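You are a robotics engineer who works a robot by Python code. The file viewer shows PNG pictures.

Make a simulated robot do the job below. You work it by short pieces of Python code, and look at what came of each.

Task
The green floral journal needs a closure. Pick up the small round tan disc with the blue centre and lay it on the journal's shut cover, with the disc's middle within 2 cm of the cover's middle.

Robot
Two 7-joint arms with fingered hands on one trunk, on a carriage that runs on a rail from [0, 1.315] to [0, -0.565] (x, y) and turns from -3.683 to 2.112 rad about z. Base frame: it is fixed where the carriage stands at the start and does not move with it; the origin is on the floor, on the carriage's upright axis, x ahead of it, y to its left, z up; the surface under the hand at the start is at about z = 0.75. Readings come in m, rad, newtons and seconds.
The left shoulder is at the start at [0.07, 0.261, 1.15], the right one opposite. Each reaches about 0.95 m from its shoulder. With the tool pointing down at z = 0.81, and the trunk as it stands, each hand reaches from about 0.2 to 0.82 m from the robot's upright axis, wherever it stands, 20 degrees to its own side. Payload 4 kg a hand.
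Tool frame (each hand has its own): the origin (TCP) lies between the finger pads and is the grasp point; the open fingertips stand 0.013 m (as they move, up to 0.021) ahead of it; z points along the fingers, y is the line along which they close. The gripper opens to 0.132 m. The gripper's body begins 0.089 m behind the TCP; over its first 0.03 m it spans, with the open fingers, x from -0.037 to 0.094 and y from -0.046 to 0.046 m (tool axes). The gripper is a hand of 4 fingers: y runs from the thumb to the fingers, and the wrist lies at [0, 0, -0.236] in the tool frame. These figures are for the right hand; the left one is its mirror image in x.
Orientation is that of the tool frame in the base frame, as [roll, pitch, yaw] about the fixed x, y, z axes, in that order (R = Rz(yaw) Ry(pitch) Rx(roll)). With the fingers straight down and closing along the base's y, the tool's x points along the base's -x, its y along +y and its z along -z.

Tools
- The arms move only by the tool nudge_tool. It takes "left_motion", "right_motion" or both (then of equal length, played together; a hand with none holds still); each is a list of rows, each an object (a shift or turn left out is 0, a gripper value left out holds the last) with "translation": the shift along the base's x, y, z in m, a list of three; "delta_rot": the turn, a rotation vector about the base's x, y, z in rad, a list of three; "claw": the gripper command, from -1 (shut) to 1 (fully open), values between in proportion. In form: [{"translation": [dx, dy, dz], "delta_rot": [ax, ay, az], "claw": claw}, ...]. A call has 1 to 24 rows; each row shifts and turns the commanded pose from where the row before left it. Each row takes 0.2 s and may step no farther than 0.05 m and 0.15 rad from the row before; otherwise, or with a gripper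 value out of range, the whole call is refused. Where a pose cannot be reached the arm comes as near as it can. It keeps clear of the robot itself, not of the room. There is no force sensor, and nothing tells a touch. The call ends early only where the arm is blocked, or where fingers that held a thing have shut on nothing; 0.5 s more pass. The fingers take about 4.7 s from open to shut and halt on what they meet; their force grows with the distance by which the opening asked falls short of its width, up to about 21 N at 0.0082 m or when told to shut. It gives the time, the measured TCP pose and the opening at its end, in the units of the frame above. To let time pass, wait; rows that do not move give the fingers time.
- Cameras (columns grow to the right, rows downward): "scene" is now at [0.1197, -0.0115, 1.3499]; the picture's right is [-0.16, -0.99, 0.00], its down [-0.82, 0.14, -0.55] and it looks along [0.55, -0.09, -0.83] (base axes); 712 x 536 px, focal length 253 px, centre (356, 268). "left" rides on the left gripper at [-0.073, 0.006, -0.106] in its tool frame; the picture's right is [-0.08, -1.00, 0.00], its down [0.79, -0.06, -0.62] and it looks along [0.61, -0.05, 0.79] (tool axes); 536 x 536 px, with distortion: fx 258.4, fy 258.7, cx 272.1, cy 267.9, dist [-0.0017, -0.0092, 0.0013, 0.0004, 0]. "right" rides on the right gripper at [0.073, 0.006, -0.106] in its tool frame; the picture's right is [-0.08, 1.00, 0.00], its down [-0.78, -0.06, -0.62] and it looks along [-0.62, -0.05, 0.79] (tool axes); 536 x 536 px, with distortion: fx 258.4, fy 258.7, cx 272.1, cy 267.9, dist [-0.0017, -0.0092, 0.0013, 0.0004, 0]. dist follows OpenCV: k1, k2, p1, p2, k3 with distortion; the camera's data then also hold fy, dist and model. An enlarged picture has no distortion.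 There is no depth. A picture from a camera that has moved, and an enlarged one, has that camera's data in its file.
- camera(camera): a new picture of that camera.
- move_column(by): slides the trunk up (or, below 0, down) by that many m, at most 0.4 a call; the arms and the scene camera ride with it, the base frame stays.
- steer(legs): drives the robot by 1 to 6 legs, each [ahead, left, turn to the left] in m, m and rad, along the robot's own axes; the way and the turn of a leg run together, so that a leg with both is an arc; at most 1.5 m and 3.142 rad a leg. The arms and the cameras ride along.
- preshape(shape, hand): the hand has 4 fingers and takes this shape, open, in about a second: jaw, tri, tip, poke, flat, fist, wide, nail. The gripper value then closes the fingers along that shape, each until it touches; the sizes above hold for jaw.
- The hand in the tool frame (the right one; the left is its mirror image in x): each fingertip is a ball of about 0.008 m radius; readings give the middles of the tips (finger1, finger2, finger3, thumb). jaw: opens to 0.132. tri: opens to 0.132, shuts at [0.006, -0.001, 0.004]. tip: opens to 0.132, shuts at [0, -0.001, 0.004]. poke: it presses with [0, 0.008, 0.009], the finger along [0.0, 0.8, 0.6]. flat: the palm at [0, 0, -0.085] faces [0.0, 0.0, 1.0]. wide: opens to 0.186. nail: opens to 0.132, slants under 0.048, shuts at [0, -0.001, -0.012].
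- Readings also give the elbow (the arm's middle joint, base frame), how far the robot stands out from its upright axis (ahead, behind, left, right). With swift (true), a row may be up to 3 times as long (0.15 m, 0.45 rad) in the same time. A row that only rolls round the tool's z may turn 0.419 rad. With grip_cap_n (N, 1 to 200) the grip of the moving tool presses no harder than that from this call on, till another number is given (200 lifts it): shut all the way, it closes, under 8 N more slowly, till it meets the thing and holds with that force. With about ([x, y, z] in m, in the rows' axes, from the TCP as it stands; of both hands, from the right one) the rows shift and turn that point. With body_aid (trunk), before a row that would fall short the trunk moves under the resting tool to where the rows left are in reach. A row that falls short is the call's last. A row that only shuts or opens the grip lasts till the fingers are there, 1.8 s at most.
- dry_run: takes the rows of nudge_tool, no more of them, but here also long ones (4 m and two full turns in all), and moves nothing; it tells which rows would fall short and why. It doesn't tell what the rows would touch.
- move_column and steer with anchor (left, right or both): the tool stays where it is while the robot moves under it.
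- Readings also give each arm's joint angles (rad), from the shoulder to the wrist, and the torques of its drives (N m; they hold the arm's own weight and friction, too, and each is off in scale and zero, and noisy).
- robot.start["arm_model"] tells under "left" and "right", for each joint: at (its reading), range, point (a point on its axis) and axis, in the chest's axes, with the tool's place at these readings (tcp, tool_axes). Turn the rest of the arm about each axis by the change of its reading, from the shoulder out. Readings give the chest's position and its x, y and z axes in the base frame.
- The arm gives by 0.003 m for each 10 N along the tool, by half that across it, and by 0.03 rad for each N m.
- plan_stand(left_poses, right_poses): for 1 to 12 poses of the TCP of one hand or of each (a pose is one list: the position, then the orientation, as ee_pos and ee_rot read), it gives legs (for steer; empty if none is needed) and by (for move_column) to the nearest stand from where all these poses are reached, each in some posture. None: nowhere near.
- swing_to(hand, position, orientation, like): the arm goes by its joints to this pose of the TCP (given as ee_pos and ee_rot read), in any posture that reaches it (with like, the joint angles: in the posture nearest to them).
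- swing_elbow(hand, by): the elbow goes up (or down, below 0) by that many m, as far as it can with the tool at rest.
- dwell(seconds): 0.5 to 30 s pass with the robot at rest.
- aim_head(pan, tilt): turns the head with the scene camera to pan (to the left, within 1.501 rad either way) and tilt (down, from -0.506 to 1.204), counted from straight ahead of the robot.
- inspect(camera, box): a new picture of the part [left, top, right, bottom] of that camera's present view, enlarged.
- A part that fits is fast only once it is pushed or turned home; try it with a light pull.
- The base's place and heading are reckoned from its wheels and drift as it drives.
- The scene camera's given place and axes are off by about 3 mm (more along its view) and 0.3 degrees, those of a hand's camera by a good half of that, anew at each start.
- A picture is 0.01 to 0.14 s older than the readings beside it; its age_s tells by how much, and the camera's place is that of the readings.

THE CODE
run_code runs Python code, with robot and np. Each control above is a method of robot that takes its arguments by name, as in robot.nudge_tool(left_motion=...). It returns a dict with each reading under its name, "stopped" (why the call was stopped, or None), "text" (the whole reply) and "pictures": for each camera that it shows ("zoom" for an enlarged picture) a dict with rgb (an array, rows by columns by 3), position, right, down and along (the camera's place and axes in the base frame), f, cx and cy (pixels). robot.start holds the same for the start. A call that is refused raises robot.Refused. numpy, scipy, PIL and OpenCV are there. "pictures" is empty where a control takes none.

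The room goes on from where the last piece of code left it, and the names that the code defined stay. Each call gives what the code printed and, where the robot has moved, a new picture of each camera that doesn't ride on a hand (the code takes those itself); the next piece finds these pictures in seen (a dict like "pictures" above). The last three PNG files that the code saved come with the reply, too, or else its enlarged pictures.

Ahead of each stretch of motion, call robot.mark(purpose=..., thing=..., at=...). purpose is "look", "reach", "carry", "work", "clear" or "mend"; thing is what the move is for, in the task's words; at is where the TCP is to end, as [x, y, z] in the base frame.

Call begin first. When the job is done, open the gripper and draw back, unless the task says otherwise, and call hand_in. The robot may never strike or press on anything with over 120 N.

Request:
begin()

```text
The code runs in /workdir/runs/start0.
time_s: 0.0
left_ee_pos: [0.5582, 0.0436, 1.0311]
left_ee_rot: [-3.14, 0.0, -3.14]
left_opening: 0.1317
left_shape: jaw
left_fingertips: [[-0.0224, 0.074, 0.0048], [0.0, 0.0737, 0.0055], [0.023, 0.0737, 0.0046], [-0.0001, -0.0756, 0.0044]]
left_joint angles: [1.897, 0.305, -1.754, 1.367, -1.25, 1.557, -0.539]
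left_joint torques: [23.98, 0.7, 7.71, -2.44, 0.71, 0.13, 0.16]
left_elbow: [0.4169, 0.3451, 1.2612]
right_ee_pos: [0.4827, -0.4576, 1.0306]
right_ee_rot: [3.141, 0.001, 3.139]
right_opening: 0.1319
right_shape: jaw
right_fingertips: [[0.023, 0.0741, 0.0051], [0.0, 0.0745, 0.005], [-0.0223, 0.0738, 0.0046], [0.0008, -0.0753, 0.0044]]
right_joint angles: [-0.394, 2.124, 0.265, 1.693, -1.079, 1.346, 1.822]
right_joint torques: [14.45, 14.02, 8.2, -4.23, 0.76, -0.1, 0.02]
right_elbow: [0.174, -0.5742, 1.3238]
trunk travel left (down, up): [-0.627, 0.313]
robot x, y, heading: [0.0004, 0.0003, 0.001]
stands out: [0.659, 0.219, 1.525, 0.775]
chest position: [-0.0007, -0.0002, 1.1499]
chest axes: [[1.0, 0.0, 0.0], [0.0, 1.0, 0.0], [0.0, 0.0, 1.0]]
head pan, tilt: [-0.162, 0.984]
at 0 s; pictures: scene
```

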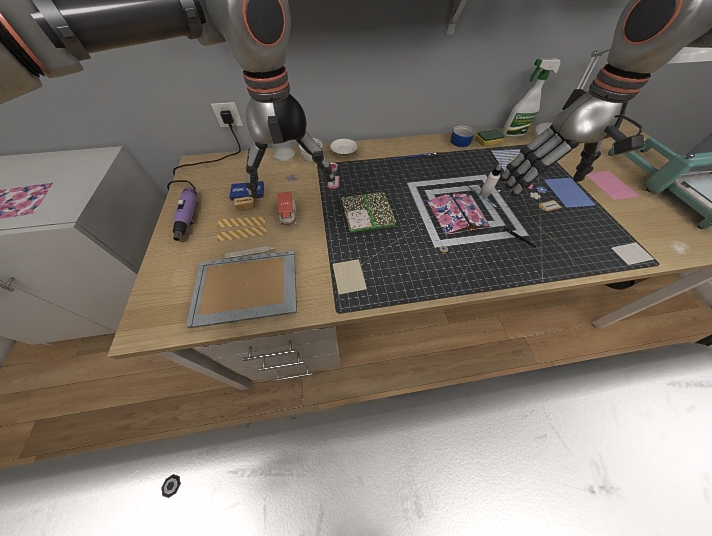

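```python
from PIL import Image
print(robot.start.keys())
p=robot.start['pictures']['scene']
print({k:v for k,v in p.items() if k!='rgb'})
a=robot.inspect(camera='scene',box=[320,140,560,320])
Image.fromarray(a['pictures']['zoom']['rgb']).save('a.png')
zj=robot.inspect(camera='scene',box=[325,180,415,245])
Image.fromarray(zj['pictures']['zoom']['rgb']).save('b.png')
zd=robot.inspect(camera='scene',box=[414,228,474,273])
Image.fromarray(zd['pictures']['zoom']['rgb']).save('c.png')
for z in (a,zj,zd):
    print({k:(v if k!='rgb' else v.shape) for k,v in z['pictures']['zoom'].items()})
print(zd['text'])
print(robot.start['arm_model'])
```

```text
dict_keys(['stopped', 'text', 'time_s', 'left_ee_pos', 'left_ee_rot', 'left_opening', 'left_shape', 'left_fingertips', 'left_joint angles', 'left_joint torques', 'left_elbow', 'right_ee_pos', 'right_ee_rot', 'right_opening', 'right_shape', 'right_fingertips', 'right_joint angles', 'right_joint torques', 'right_elbow', 'trunk travel left (down, up)', 'robot x, y, heading', 'stands out', 'chest position', 'chest axes', 'head pan, tilt', 'pictures', 'arm_model'])
{'position': array([ 0.1197, -0.0115,  1.3499]), 'right': array([-0.1625, -0.9867,  0.    ]), 'down': array([-0.8217,  0.1353, -0.5536]), 'along': array([ 0.5463, -0.09  , -0.8328]), 'f': 252.8, 'cx': 356.0, 'cy': 268.0, 'age_s': 0.025}
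{'position': array([ 0.1197, -0.0115,  1.3499]), 'right': array([-0.1625, -0.9867,  0.    ]), 'down': array([-0.8217,  0.1353, -0.5536]), 'along': array([ 0.5463, -0.09  , -0.8328]), 'f': 750.0, 'cx': 106.8, 'cy': 380.7, 'age_s': 0.025, 'rgb': (536, 712, 3)}
{'position': array([ 0.1197, -0.0115,  1.3499]), 'right': array([-0.1625, -0.9867,  0.    ]), 'down': array([-0.8217,  0.1353, -0.5536]), 'along': array([ 0.5463, -0.09  , -0.8328]), 'f': 1999.9, 'cx': 245.2, 'cy': 707.1, 'age_s': 0.025, 'rgb': (536, 712, 3)}
{'position': array([ 0.1197, -0.0115,  1.3499]), 'right': array([-0.1625, -0.9867,  0.    ]), 'down': array([-0.8217,  0.1353, -0.5536]), 'along': array([ 0.5463, -0.09  , -0.8328]), 'f': 2999.9, 'cx': -688.3, 'cy': 475.7, 'age_s': 0.025, 'rgb': (536, 712, 3)}
11.87 times; it has an f, cx and cy of its own
{'left': {'at': [1.8977, 0.30613, -1.75406, 1.36712, -1.25, 1.55666, -0.53931], 'range': [[-1.15192, 2.96706], [-0.40143, 2.56563], [-2.56563, 2.56563], [0.03491, 2.51327], [-2.86234, 2.86234], [-2.00713, 2.00713], [-3.00197, 3.00197]], 'point': [[0.07, 0.1879, 0.0], [0.07, 0.261, 0.0], [0.1709, 0.2947, 0.0342], [0.4171, 0.3439, 0.1117], [0.4971, 0.2685, 0.1201], [0.5572, 0.0425, 0.1169], [0.5572, 0.0425, 0.0619]], 'axis': [[0.0, -1.0, 0.0], [-0.3211, 0.0, 0.947], [-0.903, -0.3013, -0.3062], [0.2638, 0.1738, -0.9488], [-0.5147, 0.8573, 0.0139], [0.8573, 0.5147, 0.0003], [-0.0004, 0.0001, 1.0]], 'slides': [False, False, False, False, False, False, False], 'tcp': [0.5573, 0.0425, -0.1194], 'tool_axes': [[-1.0, -0.0014, -0.0004], [-0.0014, 1.0, -0.0001], [0.0004, -0.0001, -1.0]]}, 'right': {'at': [-0.39444, 2.12337, 0.26529, 1.69367, -1.07896, 1.34547, 1.82177], 'range': [[-1.15192, 2.96706], [-0.40143, 2.56563], [-2.56563, 2.56563], [0.03491, 2.51327], [-2.86234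, 2.86234], [-2.00713, 2.00713], [-3.00197, 3.00197]], 'point': [[0.07, -0.188, 0.0], [0.07, -0.2611, 0.0], [0.0926, -0.3562, 0.0541], [0.1758, -0.5739, 0.1753], [0.2857, -0.5744, 0.1662], [0.4819, -0.4575, 0.116], [0.4819, -0.4575, 0.061]], 'axis': [[0.0, -1.0, 0.0], [-0.9232, 0.0, 0.3844], [0.2017, -0.8512, 0.4845], [0.0738, 0.5064, 0.8591], [0.9445, 0.2409, -0.2231], [-0.2472, 0.969, -0.0004], [0.0005, -0.0003, -1.0]], 'slides': [False, False, False, False, False, False, False], 'tcp': [0.482, -0.4576, -0.1203], 'tool_axes': [[-1.0, 0.0012, -0.0005], [0.0012, 1.0, -0.0003], [0.0005, -0.0003, -1.0]]}}
at 0 s; pictures: a.png, b.png, c.png
```

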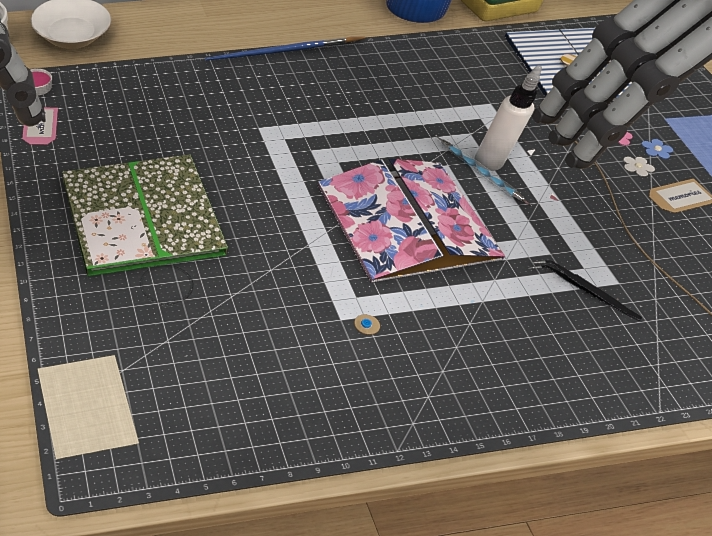

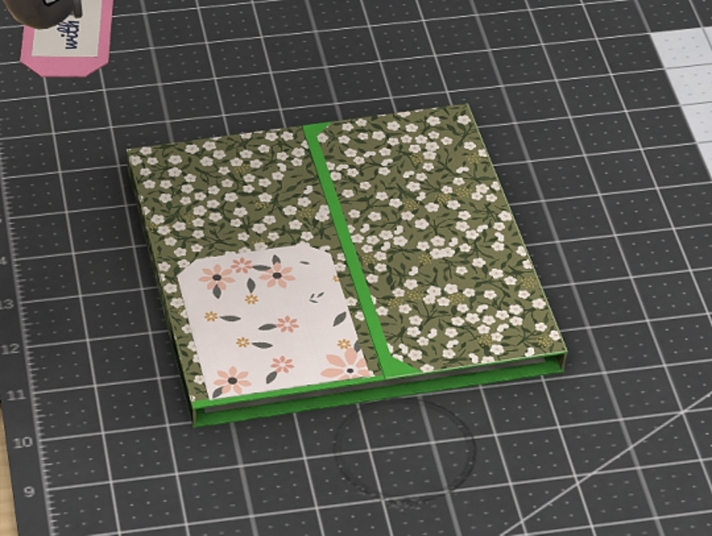

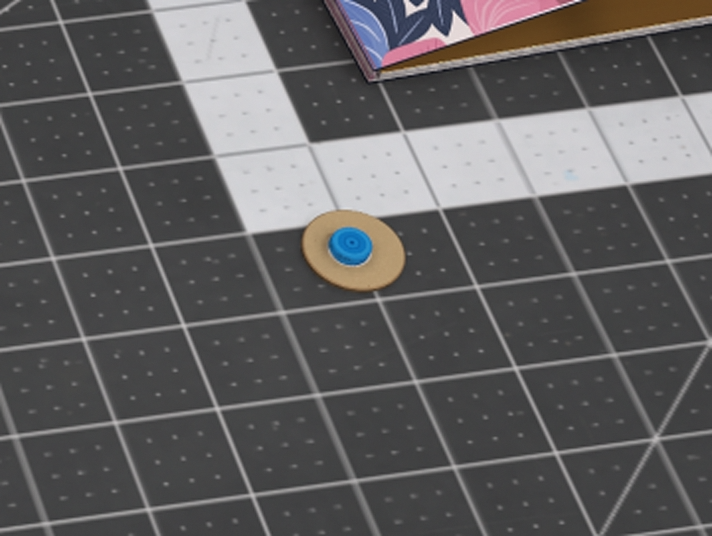

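```python
import cv2
def ray(p,u,v):
    if 'dist' in p and p.get('dist') is not None and np.any(p['dist']):
        K=np.array([[p['f'],0,p['cx']],[0,p.get('fy',p['f']),p['cy']],[0,0,1.]])
        x,y=cv2.undistortPoints(np.array([[[u,v]]],float),K,np.array(p['dist'],float))[0,0]
    else:
        x=(u-p['cx'])/p['f'];y=(v-p['cy'])/p.get('fy',p['f'])
    d=np.array(p['along'])+x*np.array(p['right'])+y*np.array(p['down'])
    return np.array(p['position']),d/np.linalg.norm(d)
def onz(p,u,v,z):
    o,d=ray(p,u,v);return o+d*(z-o[2])/d[2]
def proj(p,X):
    d=np.array(X)-p['position'];z=d@p['along']
    return np.array([p['cx']+p['f']*(d@p['right'])/z,p['cy']+p.get('fy',p['f'])*(d@p['down'])/z])
np.set_printoptions(precision=4,suppress=True)
pd_=zd['pictures']['zoom'];pj=zj['pictures']['zoom']
for z in (0.75,):
    print('disc',onz(pd_,353.5,250,z),[onz(pd_,*q,z) for q in [(302,245),(405,256),(345,210),(362,290)]])
    print('blue',[onz(pd_,*q,z) for q in [(329,244),(373,247),(352,242),(351,266)]])
    print('grid',[onz(pd_,*q,z) for q in [(248,233),(442,208),(537,196),(630,184),(218,157),(186,104)]])
    print('jour',[onz(pj,*q,z+0.012) for q in [(127,150),(468,104),(567,351),(192,404)]], onz(pj,194,427,z),onz(pj,564,372,z))
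cl=robot.camera(camera='left');cr=robot.camera(camera='right')
Image.fromarray(cl['pictures']['left']['rgb']).save('a.png')
Image.fromarray(cr['pictures']['right']['rgb']).save('b.png')
for c,k in((cl,'left'),(cr,'right')):print({kk:v for kk,v in c['pictures'][k].items() if kk!='rgb'})
```

```text
disc [ 0.538  -0.3473  0.75  ] [array([ 0.5417, -0.335 ,  0.75  ]), array([ 0.5341, -0.3594,  0.75  ]), array([ 0.5507, -0.3497,  0.75  ]), array([ 0.5256, -0.3449,  0.75  ])]
blue [array([ 0.5409, -0.3418,  0.75  ]), array([ 0.5381, -0.3525,  0.75  ]), array([ 0.5405, -0.3478,  0.75  ]), array([ 0.5333, -0.3449,  0.75  ])]
grid [array([ 0.5476, -0.3228,  0.75  ]), array([ 0.5473, -0.3744,  0.75  ]), array([ 0.5471, -0.3998,  0.75  ]), array([ 0.547 , -0.4249,  0.75  ]), array([ 0.5727, -0.3234,  0.75  ]), array([ 0.5913, -0.321 ,  0.75  ])]
jour [array([ 0.7996, -0.0716,  0.762 ]), array([ 0.8048, -0.224 ,  0.762 ]), array([ 0.6533, -0.23  ,  0.762 ]), array([ 0.6497, -0.0776,  0.762 ])] [ 0.6483 -0.078   0.75  ] [ 0.6532 -0.2303  0.75  ]
{'position': array([0.6293, 0.0493, 1.1381]), 'right': array([ 0.0801, -0.9968,  0.0003]), 'down': array([-0.7858, -0.063 ,  0.6153]), 'along': array([-0.6133, -0.0496, -0.7883]), 'f': 258.4, 'cx': 272.1, 'cy': 267.9, 'fy': 258.7, 'dist': array([-0.0017, -0.0092,  0.0013,  0.0004,  0.    ]), 'model': 'radial', 'age_s': 0.034}
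{'position': array([ 0.4085, -0.4522,  1.1374]), 'right': array([0.0794, 0.9968, 0.0005]), 'down': array([ 0.7839, -0.0628,  0.6177]), 'along': array([ 0.6158, -0.0486, -0.7864]), 'f': 258.4, 'cx': 272.1, 'cy': 267.9, 'fy': 258.7, 'dist': array([-0.0017, -0.0092,  0.0013,  0.0004,  0.    ]), 'model': 'radial', 'age_s': 0.049}
at 0 s; pictures: a.png, b.png
```

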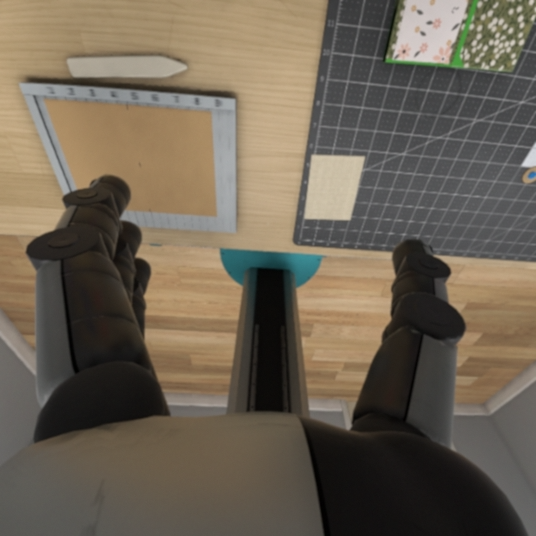

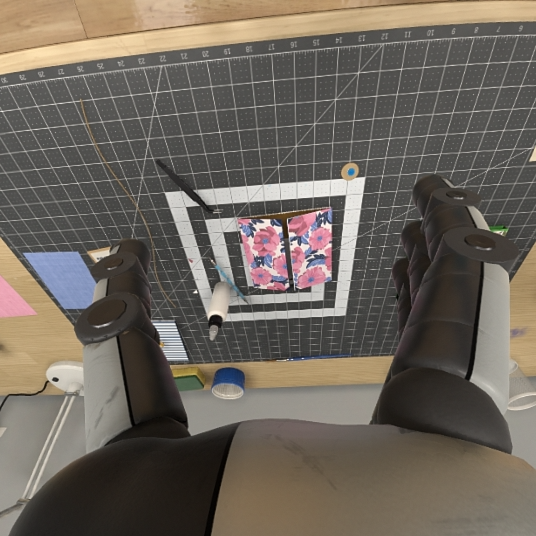

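```python
zr=robot.inspect(camera='right',box=[315,137,385,207])
pr=zr['pictures']['zoom']
Image.fromarray(pr['rgb']).save('a.png')
print({k:(v if k!='rgb' else v.shape) for k,v in pr.items()})
zl=robot.inspect(camera='left',box=[376,0,536,160])
pl=zl['pictures']['zoom']
Image.fromarray(pl['rgb']).save('b.png')
print({k:(v if k!='rgb' else v.shape) for k,v in pl.items()})
zd2=robot.inspect(camera='scene',box=[432,240,456,258])
pd2=zd2['pictures']['zoom']
Image.fromarray(pd2['rgb']).save('c.png')
print({k:(v if k!='rgb' else v.shape) for k,v in pd2.items()})
```

```text
{'position': array([ 0.4085, -0.4522,  1.1374]), 'right': array([0.0794, 0.9968, 0.0005]), 'down': array([ 0.7839, -0.0628,  0.6177]), 'along': array([ 0.6158, -0.0486, -0.7864]), 'f': 1964.5, 'cx': -325.8, 'cy': 998.8, 'age_s': 0.049, 'rgb': (536, 536, 3)}
{'position': array([0.6293, 0.0493, 1.1381]), 'right': array([ 0.0801, -0.9968,  0.0003]), 'down': array([-0.7858, -0.063 ,  0.6153]), 'along': array([-0.6133, -0.0496, -0.7883]), 'f': 782.5, 'cx': -313.9, 'cy': 863.4, 'age_s': 0.034, 'rgb': (536, 536, 3)}
{'position': array([ 0.1197, -0.0115,  1.3499]), 'right': array([-0.1625, -0.9867,  0.    ]), 'down': array([-0.8217,  0.1353, -0.5536]), 'along': array([ 0.5463, -0.09  , -0.8328]), 'f': 4044.8, 'cx': -1052.0, 'cy': 572.0, 'age_s': 0.025, 'rgb': (536, 712, 3)}
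at 0 s; pictures: a.png, b.png, c.png
```

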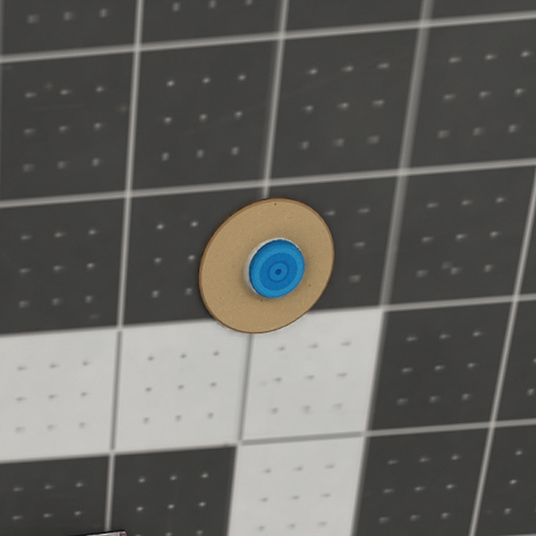

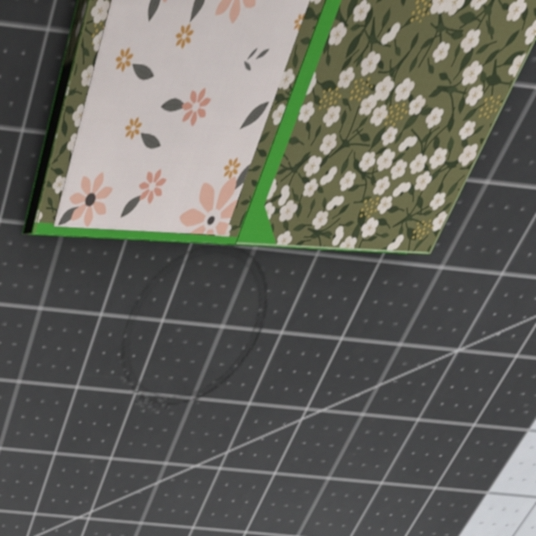

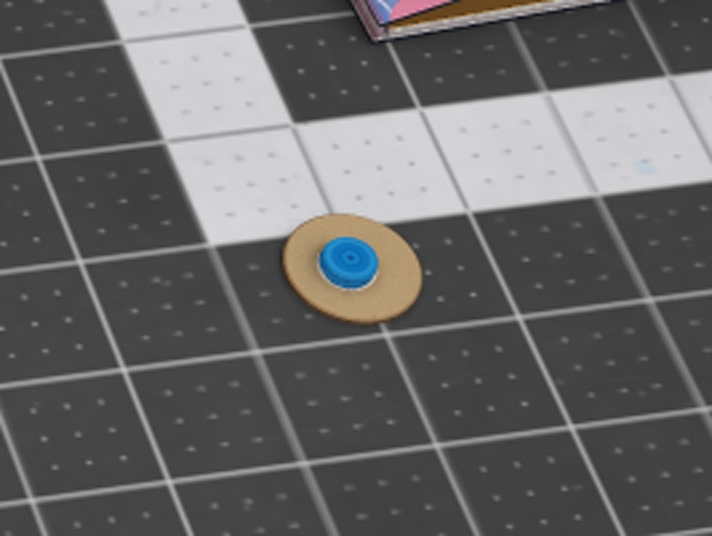

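```python
def tri(*obs):
    A=np.zeros((3,3));b=np.zeros(3);rs=[]
    for p,u,v in obs:
        o,d=ray(p,u,v);M=np.eye(3)-np.outer(d,d);A+=M;b+=M@o;rs.append((o,M))
    X=np.linalg.solve(A,b)
    return X,[round(float(np.linalg.norm(M@(X-o))),4) for o,M in rs]
print('blue top',tri((pr,278.5,271.5),(pd2,350.5,257.5)))
print('disc',tri((pr,267,265.5),(pd2,353,267.5)))
print('white corner',tri((pr,384,309),(pd2,211,245)))
print('grid',tri((pr,120,328),(pd2,469,213)))
print('grid',tri((pr,241,442),(pd2,293,124)))
print('grid',tri((pr,128,194),(pd2,520,317)))
print('grid',tri((pr,404,174),(pd2,259,352)))
for z in (0.745,0.75,0.755):
    g=[onz(pr,*q,z) for q in [(384,309),(120,328),(128,194),(404,174),(138,48),(423,23),(113,452),(365,434)]]
    print(z,np.linalg.norm(g[0]-g[1])/2,np.linalg.norm(g[2]-g[3])/2,np.linalg.norm(g[4]-g[6])/3,np.linalg.norm(g[5]-g[7])/3, onz(pr,267,265.5,z))
print('jour NL top',tri((pl,33,234),(pj,192,404)))
print('jour NR top',tri((pl,431,252),(pj,567,351)))
print('jour mid top',tri((pl,237,243),(pj,385,377)))
print('flower',tri((pl,90,199),(pj,232,380)),tri((pl,211,220),(pj,350,370)),tri((pl,195,106),(pj,288,324)))
print([onz(pr,*q,0.751) for q in [(199,275),(335,255),(275,198),(256,333)]])
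print([onz(pr,*q,0.755) for q in [(249,272),(305,264),(282,239),(272,298)]])
```

```text
blue top (array([ 0.54  , -0.3461,  0.7526]), [0.0012, 0.0012])
disc (array([ 0.5398, -0.3476,  0.7493]), [0.0012, 0.0012])
white corner (array([ 0.5503, -0.3235,  0.7484]), [0.0014, 0.0014])
grid (array([ 0.5503, -0.375 ,  0.7475]), [0.0014, 0.0014])
grid (array([ 0.5757, -0.3489,  0.7487]), [0.0012, 0.0012])
grid (array([ 0.5247, -0.375 ,  0.7478]), [0.0012, 0.0012])
grid (array([ 0.5245, -0.3236,  0.7488]), [0.0015, 0.0015])
0.745 0.02608925010638045 0.026167729953125825 0.025944174236800222 0.026056970342372646 [ 0.5425 -0.3458  0.745 ]
0.75 0.02575681827525943 0.025834298123957565 0.025613590976902148 0.02572494982322926 [ 0.5408 -0.3472  0.75  ]
0.755 0.025424386444138355 0.02550086629478928 0.02528300771700409 0.025392929304085873 [ 0.5391 -0.3485  0.755 ]
jour NL top (array([ 0.6448, -0.0775,  0.7677]), [0.0005, 0.0005])
jour NR top (array([ 0.6518, -0.2297,  0.7643]), [0.0006, 0.0006])
jour mid top (array([ 0.6484, -0.1548,  0.7657]), [0.0005, 0.0005])
flower (array([ 0.6562, -0.0951,  0.7662]), [0.0005, 0.0005]) (array([ 0.654 , -0.1418,  0.766 ]), [0.0005, 0.0005]) (array([ 0.6829, -0.1219,  0.7655]), [0.0003, 0.0003])
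[array([ 0.5412, -0.3604,  0.751 ]), array([ 0.5394, -0.3346,  0.751 ]), array([ 0.5278, -0.3473,  0.751 ]), array([ 0.5535, -0.3482,  0.751 ])]
[array([ 0.54  , -0.3519,  0.755 ]), array([ 0.5393, -0.3413,  0.755 ]), array([ 0.5343, -0.3462,  0.755 ]), array([ 0.5454, -0.3469,  0.755 ])]
at 0 s; pictures: none, as the robot has not moved
```

```python
def show(r,h='right'):
    print('stopped',r['stopped'],'t',r['time_s'])
    for k in ('ee_pos','ee_rot','opening','shape','fingertips','joint torques','elbow'):
        print(' ',k,r[h+'_'+k])
print(robot.dry_run(right_motion=[{'translation':[0.057,0.11,-0.2]},{'translation':[0,0,-0.075]},{'translation':[0,0,0.06]},{'translation':[0.185,0.197,0.0]},{'translation':[0,0,-0.045]}])['text'])
robot.mark(purpose='reach',thing='small round tan disc with the blue centre',at=[0.540,-0.347,0.755])
r=robot.preshape(shape='nail',hand='right')
show(r);print(r['text'])
```

```text
right hand would fall short: row 4, 5 (row 4: joint 1, 2 at its end (1 is at the shoulder); short by 0.199 m and 0.0 rad; another posture of the arm reaches the last pose; with body_aid the robot looks for a place from which the rows are in reach)
right fingertips at the last pose, as now bent (base frame): [[0.701, -0.077, 0.765], [0.724, -0.077, 0.765], [0.747, -0.077, 0.765], [0.724, -0.226, 0.766]]
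stopped None t 0.9
  ee_pos [0.4827, -0.4576, 1.0306]
  ee_rot [3.141, 0.001, 3.139]
  opening 0.132
  shape nail
  fingertips [[0.0228, 0.1004, -0.0102], [0.0, 0.0745, 0.005], [-0.0224, 0.1001, -0.0101], [-0.0008, -0.0763, 0.004]]
  joint torques [14.55, 14.05, 8.24, -4.07, 0.81, -0.11, 0.0]
  elbow [0.174, -0.5742, 1.3238]
time_s: 0.9
left_ee_pos: [0.5582, 0.0436, 1.0311]
left_ee_rot: [-3.14, 0.0, -3.14]
left_opening: 0.1317
left_shape: jaw
left_fingertips: [[-0.0224, 0.074, 0.0048], [0.0, 0.0737, 0.0055], [0.023, 0.0737, 0.0046], [-0.0001, -0.0756, 0.0044]]
left_joint angles: [1.897, 0.305, -1.754, 1.367, -1.25, 1.557, -0.539]
left_joint torques: [23.45, 1.08, 7.25, -2.06, 0.76, 0.11, -0.01]
left_elbow: [0.4169, 0.3451, 1.2612]
right_ee_pos: [0.4827, -0.4576, 1.0306]
right_ee_rot: [3.141, 0.001, 3.139]
right_opening: 0.132
right_shape: nail
right_fingertips: [[0.0228, 0.1004, -0.0102], [0.0, 0.0745, 0.005], [-0.0224, 0.1001, -0.0101], [-0.0008, -0.0763, 0.004]]
right_joint angles: [-0.394, 2.124, 0.265, 1.693, -1.079, 1.346, 1.822]
right_joint torques: [14.55, 14.05, 8.24, -4.07, 0.81, -0.11, 0.0]
right_elbow: [0.174, -0.5742, 1.3238]
trunk travel left (down, up): [-0.627, 0.313]
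robot x, y, heading: [0.0004, 0.0003, 0.001]
stands out: [0.659, 0.218, 1.525, 0.775]
chest position: [-0.0007, -0.0002, 1.1499]
chest axes: [[1.0, 0.0, 0.0], [0.0, 1.0, 0.0], [0.0, 0.0, 1.0]]
head pan, tilt: [-0.162, 0.984]
at 1 s; pictures: scene
```

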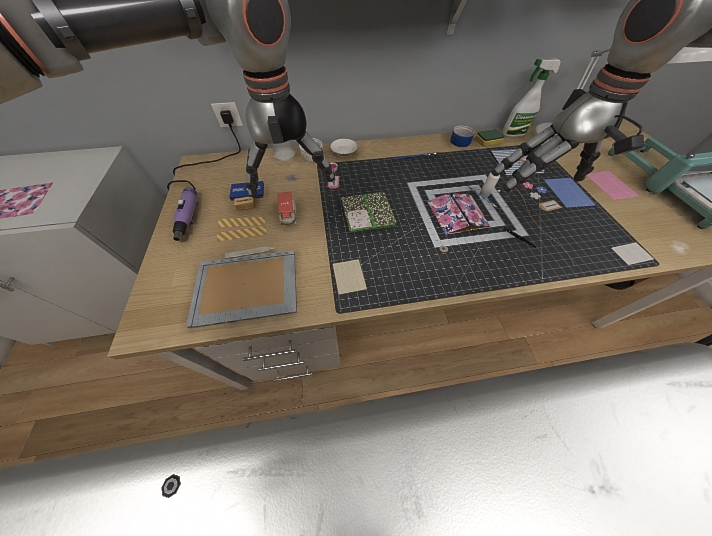

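```python
from scipy.spatial.transform import Rotation as Rot
from scipy.optimize import least_squares
M=robot.start['arm_model']['right'];chest=np.array(robot.start['chest position'])
def fk(q):
    T=np.eye(4);pts=[]
    for i in range(7):
        a=np.array(M['axis'][i]);a=a/np.linalg.norm(a);p_=np.array(M['point'][i])
        pts.append(T[:3,:3]@p_+T[:3,3]+chest)
        R=Rot.from_rotvec(a*(q[i]-M['at'][i])).as_matrix();E=np.eye(4);E[:3,:3]=R;E[:3,3]=p_-R@p_;T=T@E
    return T[:3,:3]@np.array(M['tcp'])+T[:3,3]+chest,T[:3,:3]@np.array(M['tool_axes']).T,pts
Rd=np.diag([-1.,1,-1]);lo,hi=np.array(M['range']).T
def ik(P,q0,R=Rd,w=0.003,qref=None):
    qref=np.array(q0 if qref is None else qref)
    def f(q):
        p_,R_,_=fk(q);return np.r_[(p_-P)*3,Rot.from_matrix(R_@R.T).as_rotvec(),w*(q-qref)]
    s=least_squares(f,np.clip(q0,lo+.01,hi-.01),bounds=(lo,hi));return s.x,np.linalg.norm(s.fun[:6])
q0=np.array(r['right_joint angles'])
for P in ([0.53,-0.36,0.93],[0.54,-0.347,0.90],[0.54,-0.347,0.755],[0.725,-0.15,0.82],[0.725,-0.15,0.77]):
    for g in ([1.9,0.6,-1.75,1.5,-1.25,1.55,1.5],[1.3,0.7,-1.2,1.5,-1.25,1.55,1.5]):
        q,e=ik(np.array(P),g);print(P,q,round(e,4),'elbow',fk(q)[2][3])
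for g in ([1.9,0.6,-1.75,1.5,-1.25,1.55,1.5],[1.3,0.7,-1.2,1.5,-1.25,1.55,1.5]):
    q,e=ik(np.array([0.54,-0.347,0.92]),g)
    print(q)
    for s in np.linspace(0,1,9):
        p_,R_,pts=fk(q0+s*(q-q0));print(round(s,2),p_,R_[:,2],pts[3])
print(robot.plan_stand(right_poses=[[0.54,-0.347,0.755,3.141,0,3.141],[0.725,-0.15,0.77,3.141,0,3.141]])['text'])
print(robot.dry_run(right_motion=[{'translation':[0.057,0.11,-0.2]},{'translation':[0,0,-0.075]},{'translation':[0,0,0.06]},{'translation':[0.083,-0.053,0.0]},{'translation':[0,0,-0.045]}])['text'])
```

```text
[0.53, -0.36, 0.93] [ 1.8454  1.0519 -1.9042  1.6675 -1.4448  1.4655  2.1574] 0.0 elbow [ 0.2747 -0.5701  1.1971]
[0.53, -0.36, 0.93] [ 1.3916  1.0555 -1.2783  1.6666 -1.6461  1.7143  2.1637] 0.0 elbow [ 0.2773 -0.5707  1.1214]
[0.54, -0.347, 0.9] [ 1.7923  1.0051 -1.9216  1.6394 -1.4626  1.4012  2.1753] 0.0 elbow [ 0.2907 -0.56    1.1888]
[0.54, -0.347, 0.9] [ 1.3539  1.0151 -1.3033  1.6396 -1.6791  1.6603  2.1753] 0.0 elbow [ 0.2881 -0.5618  1.1102]
[0.54, -0.347, 0.755] [ 1.5431  0.9377 -1.983   1.5375 -1.5735  1.1359  2.1749] 0.0 elbow [ 0.3124 -0.5446  1.1306]
[0.54, -0.347, 0.755] [ 1.1374  0.9697 -1.3797  1.5437 -1.8096  1.3958  2.1424] 0.0 elbow [ 0.2861 -0.5511  1.0562]
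[0.725, -0.15, 0.82] [ 1.5258  0.2    -1.896   0.6161 -1.3197  1.3434  1.9655] 0.0 elbow [ 0.4395 -0.3062  1.1232]
[0.725, -0.15, 0.82] [ 1.4174  0.2117 -1.5114  0.6113 -1.679   1.4634  1.9718] 0.0 elbow [ 0.436  -0.309   1.0951]
[0.725, -0.15, 0.77] [ 1.4422  0.1628 -1.9008  0.529  -1.3281  1.2855  1.9233] 0.0 elbow [ 0.4373 -0.2924  1.0921]
[0.725, -0.15, 0.77] [ 1.3513  0.1735 -1.526   0.5247 -1.6856  1.3871  1.9278] 0.0 elbow [ 0.433  -0.2948  1.0702]
[ 1.8246  1.0073 -1.9111  1.6405 -1.4441  1.4383  2.1727]
0.0 [ 0.4814 -0.4581  1.0299] [ 0.0005 -0.0012 -1.    ] [ 0.1751 -0.574   1.3254]
0.12 [ 0.4499 -0.5206  1.0184] [ 0.0394  0.0511 -0.9979] [ 0.1179 -0.6025  1.2947]
0.25 [ 0.4273 -0.5452  0.9844] [ 0.0618  0.1401 -0.9882] [ 0.0843 -0.6223  1.246 ]
0.38 [ 0.4238 -0.5339  0.942 ] [ 0.0653  0.2396 -0.9687] [ 0.0793 -0.6327  1.1917]
0.5 [ 0.4384 -0.4953  0.9061] [ 0.0454  0.319  -0.9467] [ 0.1018 -0.6337  1.1451]
0.62 [ 0.4634 -0.4428  0.8858] [ 0.0069  0.3491 -0.9371] [ 0.1453 -0.6259  1.1175]
0.75 [ 0.4903 -0.3916  0.8826] [-0.0306  0.3089 -0.9506] [ 0.1992 -0.6103  1.1163]
0.88 [ 0.5156 -0.3561  0.894 ] [-0.0395  0.1902 -0.9809] [ 0.2509 -0.588   1.1435]
1.0 [ 0.54  -0.347  0.92 ] [-0.  0. -1.] [ 0.2887 -0.5604  1.1961]
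[ 1.3865  1.014  -1.2937  1.6398 -1.66    1.6968  2.1776]
0.0 [ 0.4814 -0.4581  1.0299] [ 0.0005 -0.0012 -1.    ] [ 0.1751 -0.574   1.3254]
0.12 [ 0.4528 -0.5154  1.0213] [ 0.0251  0.0258 -0.9994] [ 0.1261 -0.6014  1.2943]
0.25 [ 0.4302 -0.5439  0.9945] [ 0.0335  0.0811 -0.9961] [ 0.0954 -0.6208  1.249 ]
0.38 [ 0.4218 -0.5445  0.9587] [ 0.029   0.1478 -0.9886] [ 0.0869 -0.6317  1.1975]
0.5 [ 0.4298 -0.5216  0.9246] [ 0.0121  0.2051 -0.9787] [ 0.101  -0.6338  1.1487]
0.62 [ 0.4508 -0.4821  0.9007] [-0.0131  0.2319 -0.9726] [ 0.1349 -0.6273  1.1111]
0.75 [ 0.4792 -0.4345  0.8918] [-0.0355  0.2114 -0.9767] [ 0.1829 -0.6126  1.0912]
0.88 [ 0.5099 -0.3871  0.8985] [-0.0373  0.134  -0.9903] [ 0.2373 -0.5904  1.0931]
1.0 [ 0.54  -0.347  0.92 ] [-0.  0. -1.] [ 0.2896 -0.5616  1.1176]
legs: [[0.0, 0.0, 0.524]]
by: 0.0
right hand would fall short: row 5 (row 5: joint 1, 2 at its end (1 is at the shoulder); short by 0.027 m and 0.0 rad; another posture of the arm reaches the last pose; with body_aid the robot looks for a place from which the rows are in reach)
right fingertips at the last pose, as now bent (base frame): [[0.599, -0.301, 0.78], [0.622, -0.327, 0.765], [0.645, -0.301, 0.78], [0.622, -0.477, 0.766]]
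at 1 s; pictures: scene
```

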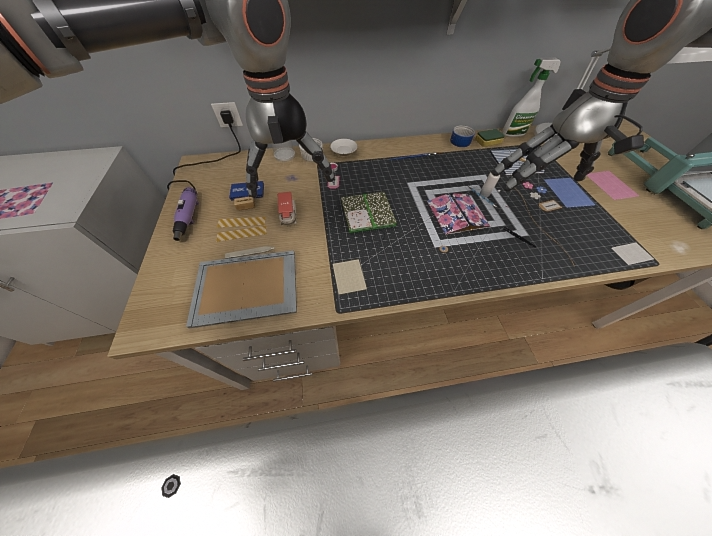

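```python
robot.mark(purpose='reach',thing='small round tan disc with the blue centre',at=[0.540,-0.347,0.89])
r=robot.swing_to(hand='right',position=[0.540,-0.347,0.89],orientation=[np.pi,0,np.pi],like=[1.65,1.0,-1.75,1.63,-1.53,1.46,2.17])
show(r);print(r['right_joint angles'],r['chest position'])
c1=robot.camera(camera='right');p1=c1['pictures']['right']
Image.fromarray(p1['rgb']).save('a.png')
u,v=proj(p1,[0.540,-0.347,0.75]);print(u,v)
z1=robot.inspect(camera='right',box=[int(u-55),int(v-55),int(u+55),int(v+55)]);pz1=z1['pictures']['zoom']
Image.fromarray(pz1['rgb']).save('b.png')
print(robot.dry_run(right_motion=[{'translation':[0,0,-0.14]},{'translation':[0,0,0.06]},{'translation':[0.185,0.197,0.0]},{'translation':[0,0,-0.045]}])['text'])
```

```text
stopped None t 4.9
  ee_pos [0.5405, -0.3474, 0.8899]
  ee_rot [-3.14, 0.001, -3.137]
  opening 0.1319
  shape nail
  fingertips [[0.0226, 0.1034, -0.013], [0.0, 0.0745, 0.005], [-0.0233, 0.1028, -0.013], [-0.0008, -0.0763, 0.004]]
  joint torques [20.0, 0.49, 9.44, -1.24, 0.72, -0.07, -0.06]
  elbow [0.2887, -0.5657, 1.1557]
[1.613, 1.025, -1.696, 1.639, -1.555, 1.48, 2.18] [0.0003, -0.001, 1.1513]
272.4690345354538 165.0156645425217
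every row is in reach
right fingertips at the last pose, as now bent (base frame): [[0.702, -0.047, 0.778], [0.725, -0.076, 0.76], [0.748, -0.047, 0.778], [0.725, -0.226, 0.761]]
at 5 s; pictures: scene, a.png, b.png
```

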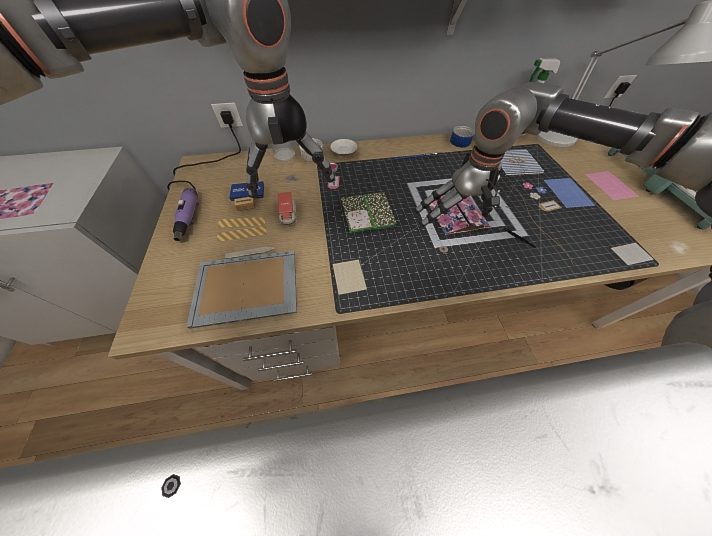

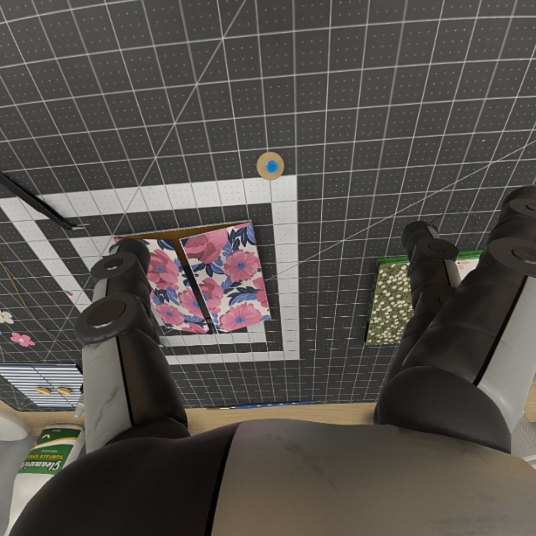

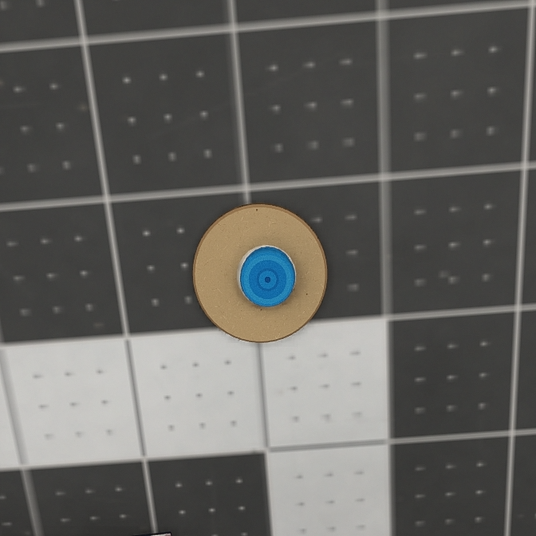

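```python
print('blue top',tri((pr,278.5,271.5),(pz1,267.5,279.5)),tri((pr,278.5,271.5),(pz1,267.5,279.5),(pd2,350.5,257.5)))
print('disc',tri((pr,267,265.5),(pz1,260,273.5)),tri((pr,267,265.5),(pz1,260,273.5),(pd2,353,267.5)))
G0=[(384,309),(120,328),(128,194),(404,174),(138,48),(423,23),(113,452),(365,434)]
G1=[(388,317),(128,337),(108,199),(385,177),(84,42),(381,16),(146,459),(390,440)]
for a_,b_ in zip(G0,G1):print(tri((pr,*a_),(pz1,*b_)))
for z in (0.745,0.75,0.755):
    g=[onz(pz1,*q,z) for q in G1]
    print(z,np.linalg.norm(g[0]-g[1])/2,np.linalg.norm(g[2]-g[3])/2,np.linalg.norm(g[4]-g[6])/3,np.linalg.norm(g[5]-g[7])/3, onz(pz1,260,273.5,z), np.linalg.norm(onz(pz1,193,273.5,z)-onz(pz1,327,273.5,z)))
```

```text
blue top (array([ 0.5388, -0.3475,  0.7595]), [0.0, 0.0]) (array([ 0.5405, -0.3467,  0.7522]), [0.0014, 0.0011, 0.0014])
disc (array([ 0.5386, -0.3489,  0.7562]), [0.0, 0.0]) (array([ 0.5403, -0.3481,  0.749 ]), [0.0014, 0.0011, 0.0013])
(array([ 0.5491, -0.325 ,  0.755 ]), [0.0002, 0.0002])
(array([ 0.5494, -0.3756,  0.7537]), [0.0, 0.0])
(array([ 0.5241, -0.3756,  0.7536]), [0.0001, 0.0001])
(array([ 0.5237, -0.3253,  0.7561]), [0.0001, 0.0001])
(array([ 0.4987, -0.3757,  0.7547]), [0.0002, 0.0002])
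(array([ 0.4986, -0.3253,  0.7546]), [0.0002, 0.0002])
(array([ 0.5749, -0.3755,  0.7537]), [0.0, 0.0])
(array([ 0.5747, -0.3249,  0.7538]), [0.0003, 0.0003])
0.745 0.026248715520706723 0.026186695231573007 0.02620498202934345 0.026088385872939487 [ 0.542  -0.3492  0.745 ] 0.02627623380351573
0.75 0.025729966202115682 0.02566917161039565 0.02568709700900068 0.025572805124462403 [ 0.5405 -0.3491  0.75  ] 0.025756940645343496
0.755 0.025211216883524644 0.025151647989218325 0.025169211988657927 0.02505722437598532 [ 0.539  -0.3489  0.755 ] 0.025237647487171257
at 5 s; pictures: none, as the robot has not moved
```

```python
def claw(w):return -1+2*w/0.132
def rows(delta,n,c=None,rot=(0,0,0),smooth=True):
    s=np.linspace(0,1,n+1)
    if smooth:s=s*s*(3-2*s)
    out=[]
    for d in np.diff(s):
        row={'translation':(np.array(delta)*d).tolist(),'delta_rot':(np.array(rot)*d).tolist()}
        if c is not None:row['claw']=c
        out.append(row)
    return out
robot.mark(purpose='reach',thing='small round tan disc with the blue centre',at=[0.5395,-0.348,0.785])
r=robot.nudge_tool(right_motion=rows(np.array([0.5395,-0.348,0.785])-r['right_ee_pos'],14,claw(0.036)))
show(r)
c2=robot.camera(camera='right');p2=c2['pictures']['right']
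Image.fromarray(p2['rgb']).save('a.png')
u,v=proj(p2,[0.5395,-0.349,0.754]);print(u,v)
z2=robot.inspect(camera='right',box=[int(u-90),int(v-80),int(u+90),int(v+100)]);pz2=z2['pictures']['zoom']
Image.fromarray(pz2['rgb']).save('b.png')
z2s=robot.inspect(camera='scene',box=[404,205,494,272]);Image.fromarray(z2s['pictures']['zoom']['rgb']).save('c.png')
```

```text
stopped None t 7.9
  ee_pos [0.5376, -0.3479, 0.7853]
  ee_rot [3.141, -0.001, -3.137]
  opening 0.0367
  shape nail
  fingertips [[0.0233, 0.0997, -0.0098], [0.0005, 0.027, -0.011], [-0.0227, 0.1005, -0.0106], [-0.0003, -0.0279, -0.0119]]
  joint torques [20.31, 2.76, 9.05, -0.16, 0.71, -0.2, 0.04]
  elbow [0.2993, -0.5564, 1.1132]
271.9325479406875 222.4316444288698
at 8 s; pictures: scene, a.png, b.png, c.png
```

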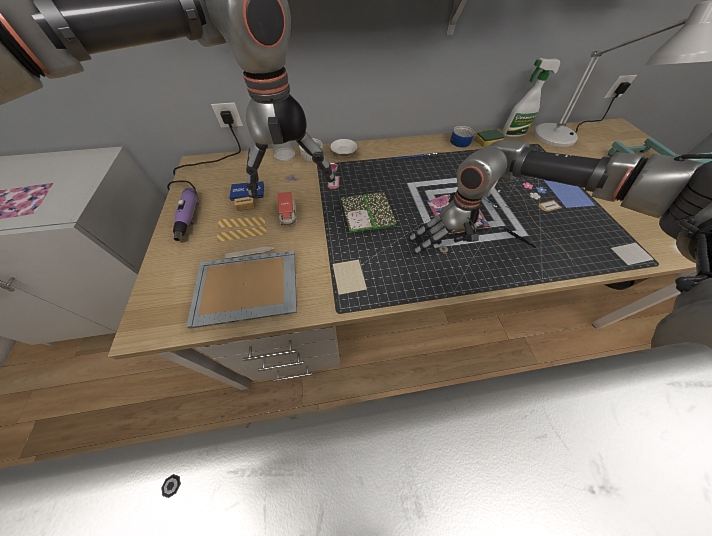

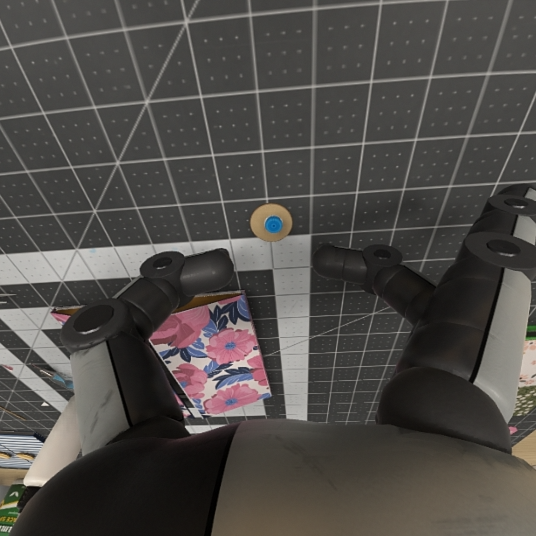

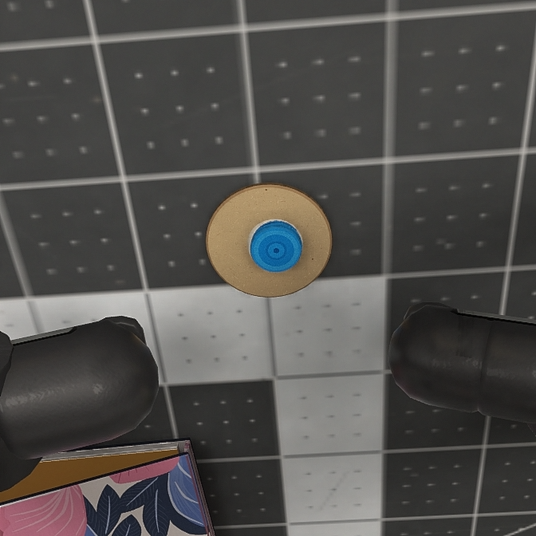

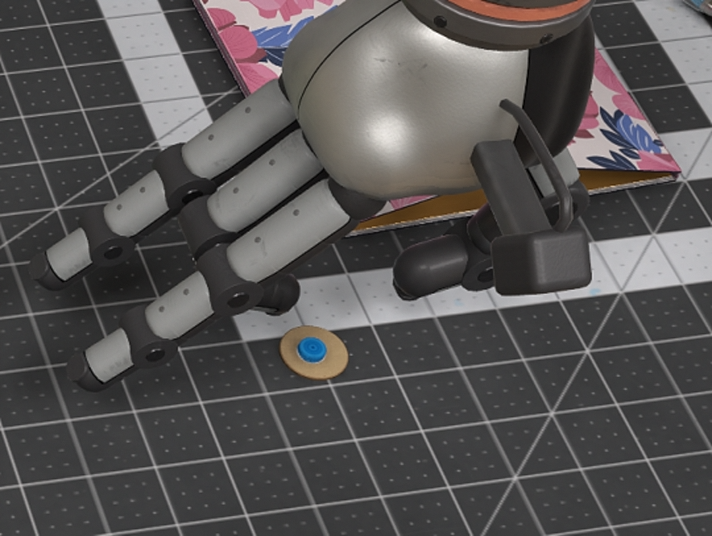

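```python
print('blue top',tri((pz2,276,250),(pz1,267.5,279.5)),tri((pr,278.5,271.5),(pz1,267.5,279.5),(pz2,276,250)))
print('disc',tri((pz2,269,240.5),(pz1,260,273.5)),tri((pr,267,265.5),(pz1,260,273.5),(pz2,269,240.5)))
G2=[(387,275),(145,290),(124,178),(388,161),(95,39),(391,16),(164,384),(384,371)]
for a_,b_,c_ in zip(G0,G1,G2):print(tri((pr,*a_),(pz1,*b_),(pz2,*c_)))
for z in (0.75,0.753,0.756):
    g=[onz(pz2,*q,z) for q in G2]
    print(z,np.linalg.norm(g[0]-g[1])/2,np.linalg.norm(g[2]-g[3])/2,np.linalg.norm(g[4]-g[6])/3,np.linalg.norm(g[5]-g[7])/3, onz(pz2,269,240.5,z), np.linalg.norm(onz(pz2,206,240.5,z)-onz(pz2,332,240.5,z)))
def tips(r):
    R=Rot.from_euler('xyz',r['right_ee_rot']).as_matrix()
    return np.array(r['right_ee_pos'])+np.array(r['right_fingertips'])@R.T
T=tips(c2) if 'right_fingertips' in c2 else tips(r);print(T,[proj(pz2,t) for t in T[[1,3]]])
print(pz2['position'],c2.get('right_ee_pos'))
```

```text
blue top (array([ 0.539 , -0.3477,  0.7591]), [0.0002, 0.0002]) (array([ 0.5386, -0.3477,  0.7599]), [0.0001, 0.0002, 0.0003])
disc (array([ 0.539 , -0.3491,  0.7549]), [0.0002, 0.0002]) (array([ 0.5385, -0.349 ,  0.7563]), [0.0002, 0.0002, 0.0003])
(array([ 0.5491, -0.3251,  0.7547]), [0.0003, 0.0002, 0.0004])
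(array([ 0.5489, -0.3759,  0.7548]), [0.0, 0.0004, 0.0005])
(array([ 0.5239, -0.3758,  0.7545]), [0.0001, 0.0003, 0.0002])
(array([ 0.5235, -0.3256,  0.7564]), [0.0002, 0.0003, 0.0005])
(array([ 0.4986, -0.3758,  0.7553]), [0.0002, 0.0003, 0.0001])
(array([ 0.4985, -0.3256,  0.7552]), [0.0003, 0.0002, 0.0003])
(array([ 0.5742, -0.3758,  0.755 ]), [0.0001, 0.0005, 0.0005])
(array([ 0.5744, -0.3253,  0.7545]), [0.0003, 0.0004, 0.0005])
0.75 0.026262002253637607 0.025927544731778135 0.026053138758502223 0.02598973822996825 [ 0.5416 -0.3496  0.75  ] 0.02623725530819753
0.753 0.02571143616865569 0.02538399033488552 0.025506951363145767 0.025444879986153423 [ 0.54   -0.3494  0.753 ] 0.025687208027103253
0.756 0.025160870083673743 0.02484043593799288 0.024960763967789328 0.024900021742338574 [ 0.5384 -0.3493  0.756 ] 0.02513716074600899
[[ 0.5139 -0.2483  0.7952]
 [ 0.537  -0.3209  0.7963]
 [ 0.5598 -0.2473  0.7959]
 [ 0.538  -0.3758  0.7972]] [array([449.483 , 344.3607]), array([100.9062, 373.4417])]
[ 0.4656 -0.3431  0.8931] None
at 8 s; pictures: none, as the robot has not moved
```

```python
robot.mark(purpose='reach',thing='small round tan disc with the blue centre',at=[0.5393,-0.349,0.751])
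r=robot.nudge_tool(right_motion=rows([0.0018,-0.001,0.7555-0.7853],5))
show(r);print(tips(r))
def look(X,name='b.png',h=80):
    c=robot.camera(camera='right');p=c['pictures']['right']
    u,v=proj(p,X)
    z=robot.inspect(camera='right',box=[int(u-h),int(v-h),int(u+h),int(v+h)])['pictures']['zoom']
    Image.fromarray(z['rgb']).save(name);return z
def looks(X,name='c.png',h=30,cam='scene'):
    p=robot.camera(camera=cam)['pictures'][cam];u,v=proj(p,X);k=.75 if cam=='scene' else 1
    z=robot.inspect(camera=cam,box=[int(u-h),int(v-h*k),int(u+h),int(v+h*k)])['pictures']['zoom']
    Image.fromarray(z['rgb']).save(name);return z
D=np.array([0.5393,-0.3493,0.7545])
pz3=look(D);ps3=looks(D)
```

```text
stopped None t 9.2
  ee_pos [0.5403, -0.3475, 0.755]
  ee_rot [-3.14, -0.001, -3.137]
  opening 0.0367
  shape nail
  fingertips [[0.0233, 0.0997, -0.0098], [0.0005, 0.027, -0.011], [-0.0227, 0.1005, -0.0106], [-0.0003, -0.0279, -0.0119]]
  joint torques [20.55, 2.83, 8.99, -0.08, 0.72, -0.22, 0.06]
  elbow [0.3019, -0.5473, 1.1037]
[[ 0.5166 -0.2479  0.7647]
 [ 0.5397 -0.3205  0.766 ]
 [ 0.5625 -0.2469  0.7654]
 [ 0.5407 -0.3754  0.7669]]
at 9 s; pictures: scene, b.png, c.png
```

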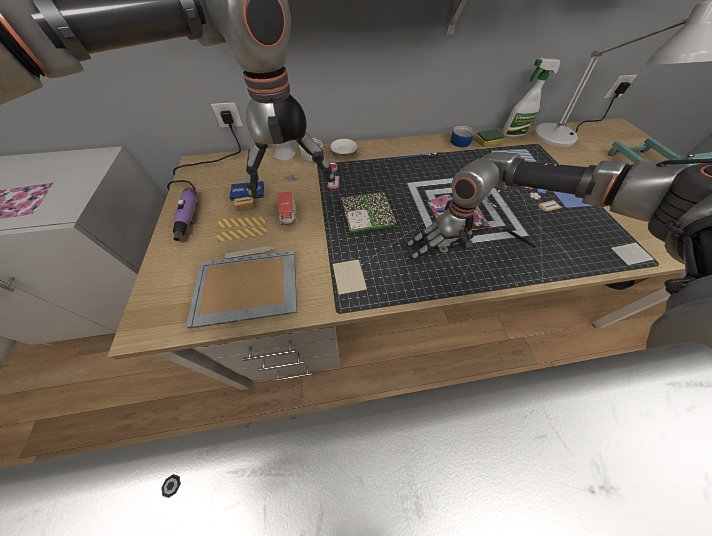

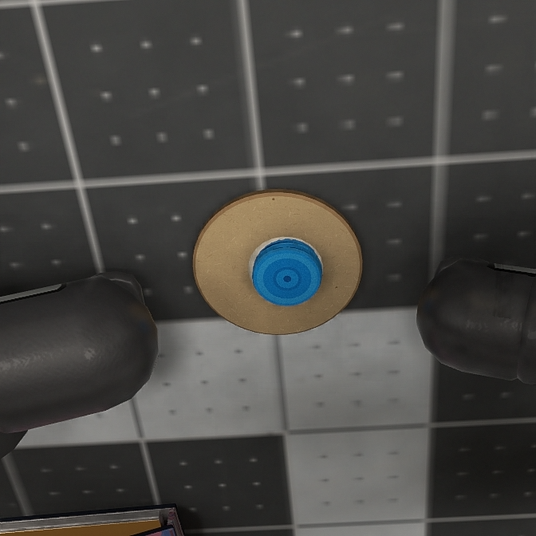

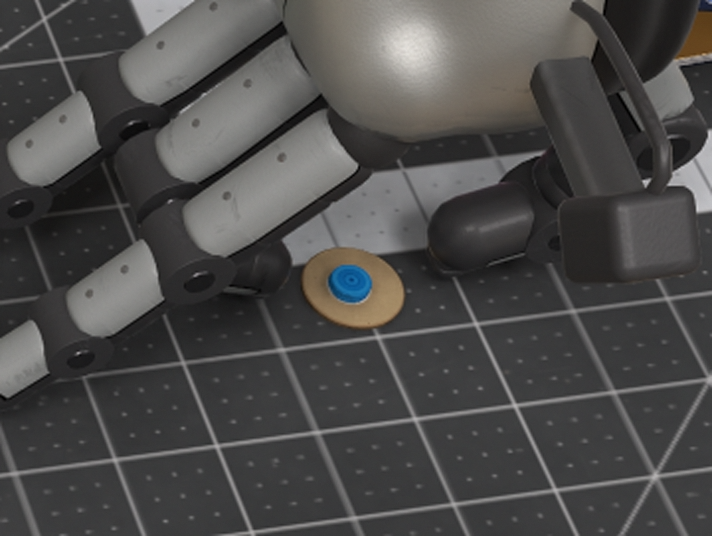

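```python
print(onz(pz3,277.5,262,0.7545),tri((pz3,287,278.5),(pz2,276,250),(pz1,267.5,279.5)))
r=robot.nudge_tool(right_motion=rows([-0.0008,-0.001,-0.0045],2))
show(r);print(tips(r))
pz4=look(D);ps4=looks(D)
```

```text
[ 0.5382 -0.3482  0.7545] (array([ 0.5396, -0.3475,  0.7573]), [0.0007, 0.0006, 0.0001])
stopped None t 9.9
  ee_pos [0.5397, -0.351, 0.7525]
  ee_rot [3.141, 0.001, -3.137]
  opening 0.0367
  shape nail
  fingertips [[0.0233, 0.0997, -0.0098], [0.0005, 0.027, -0.011], [-0.0227, 0.1005, -0.0106], [-0.0003, -0.0279, -0.0119]]
  joint torques [20.16, 3.04, 8.99, -0.35, 0.76, -0.15, -0.01]
  elbow [0.3021, -0.5507, 1.1022]
[[ 0.5159 -0.2514  0.7623]
 [ 0.5391 -0.324   0.7635]
 [ 0.5619 -0.2504  0.7632]
 [ 0.5401 -0.3789  0.7644]]
at 10 s; pictures: scene, b.png, c.png
```

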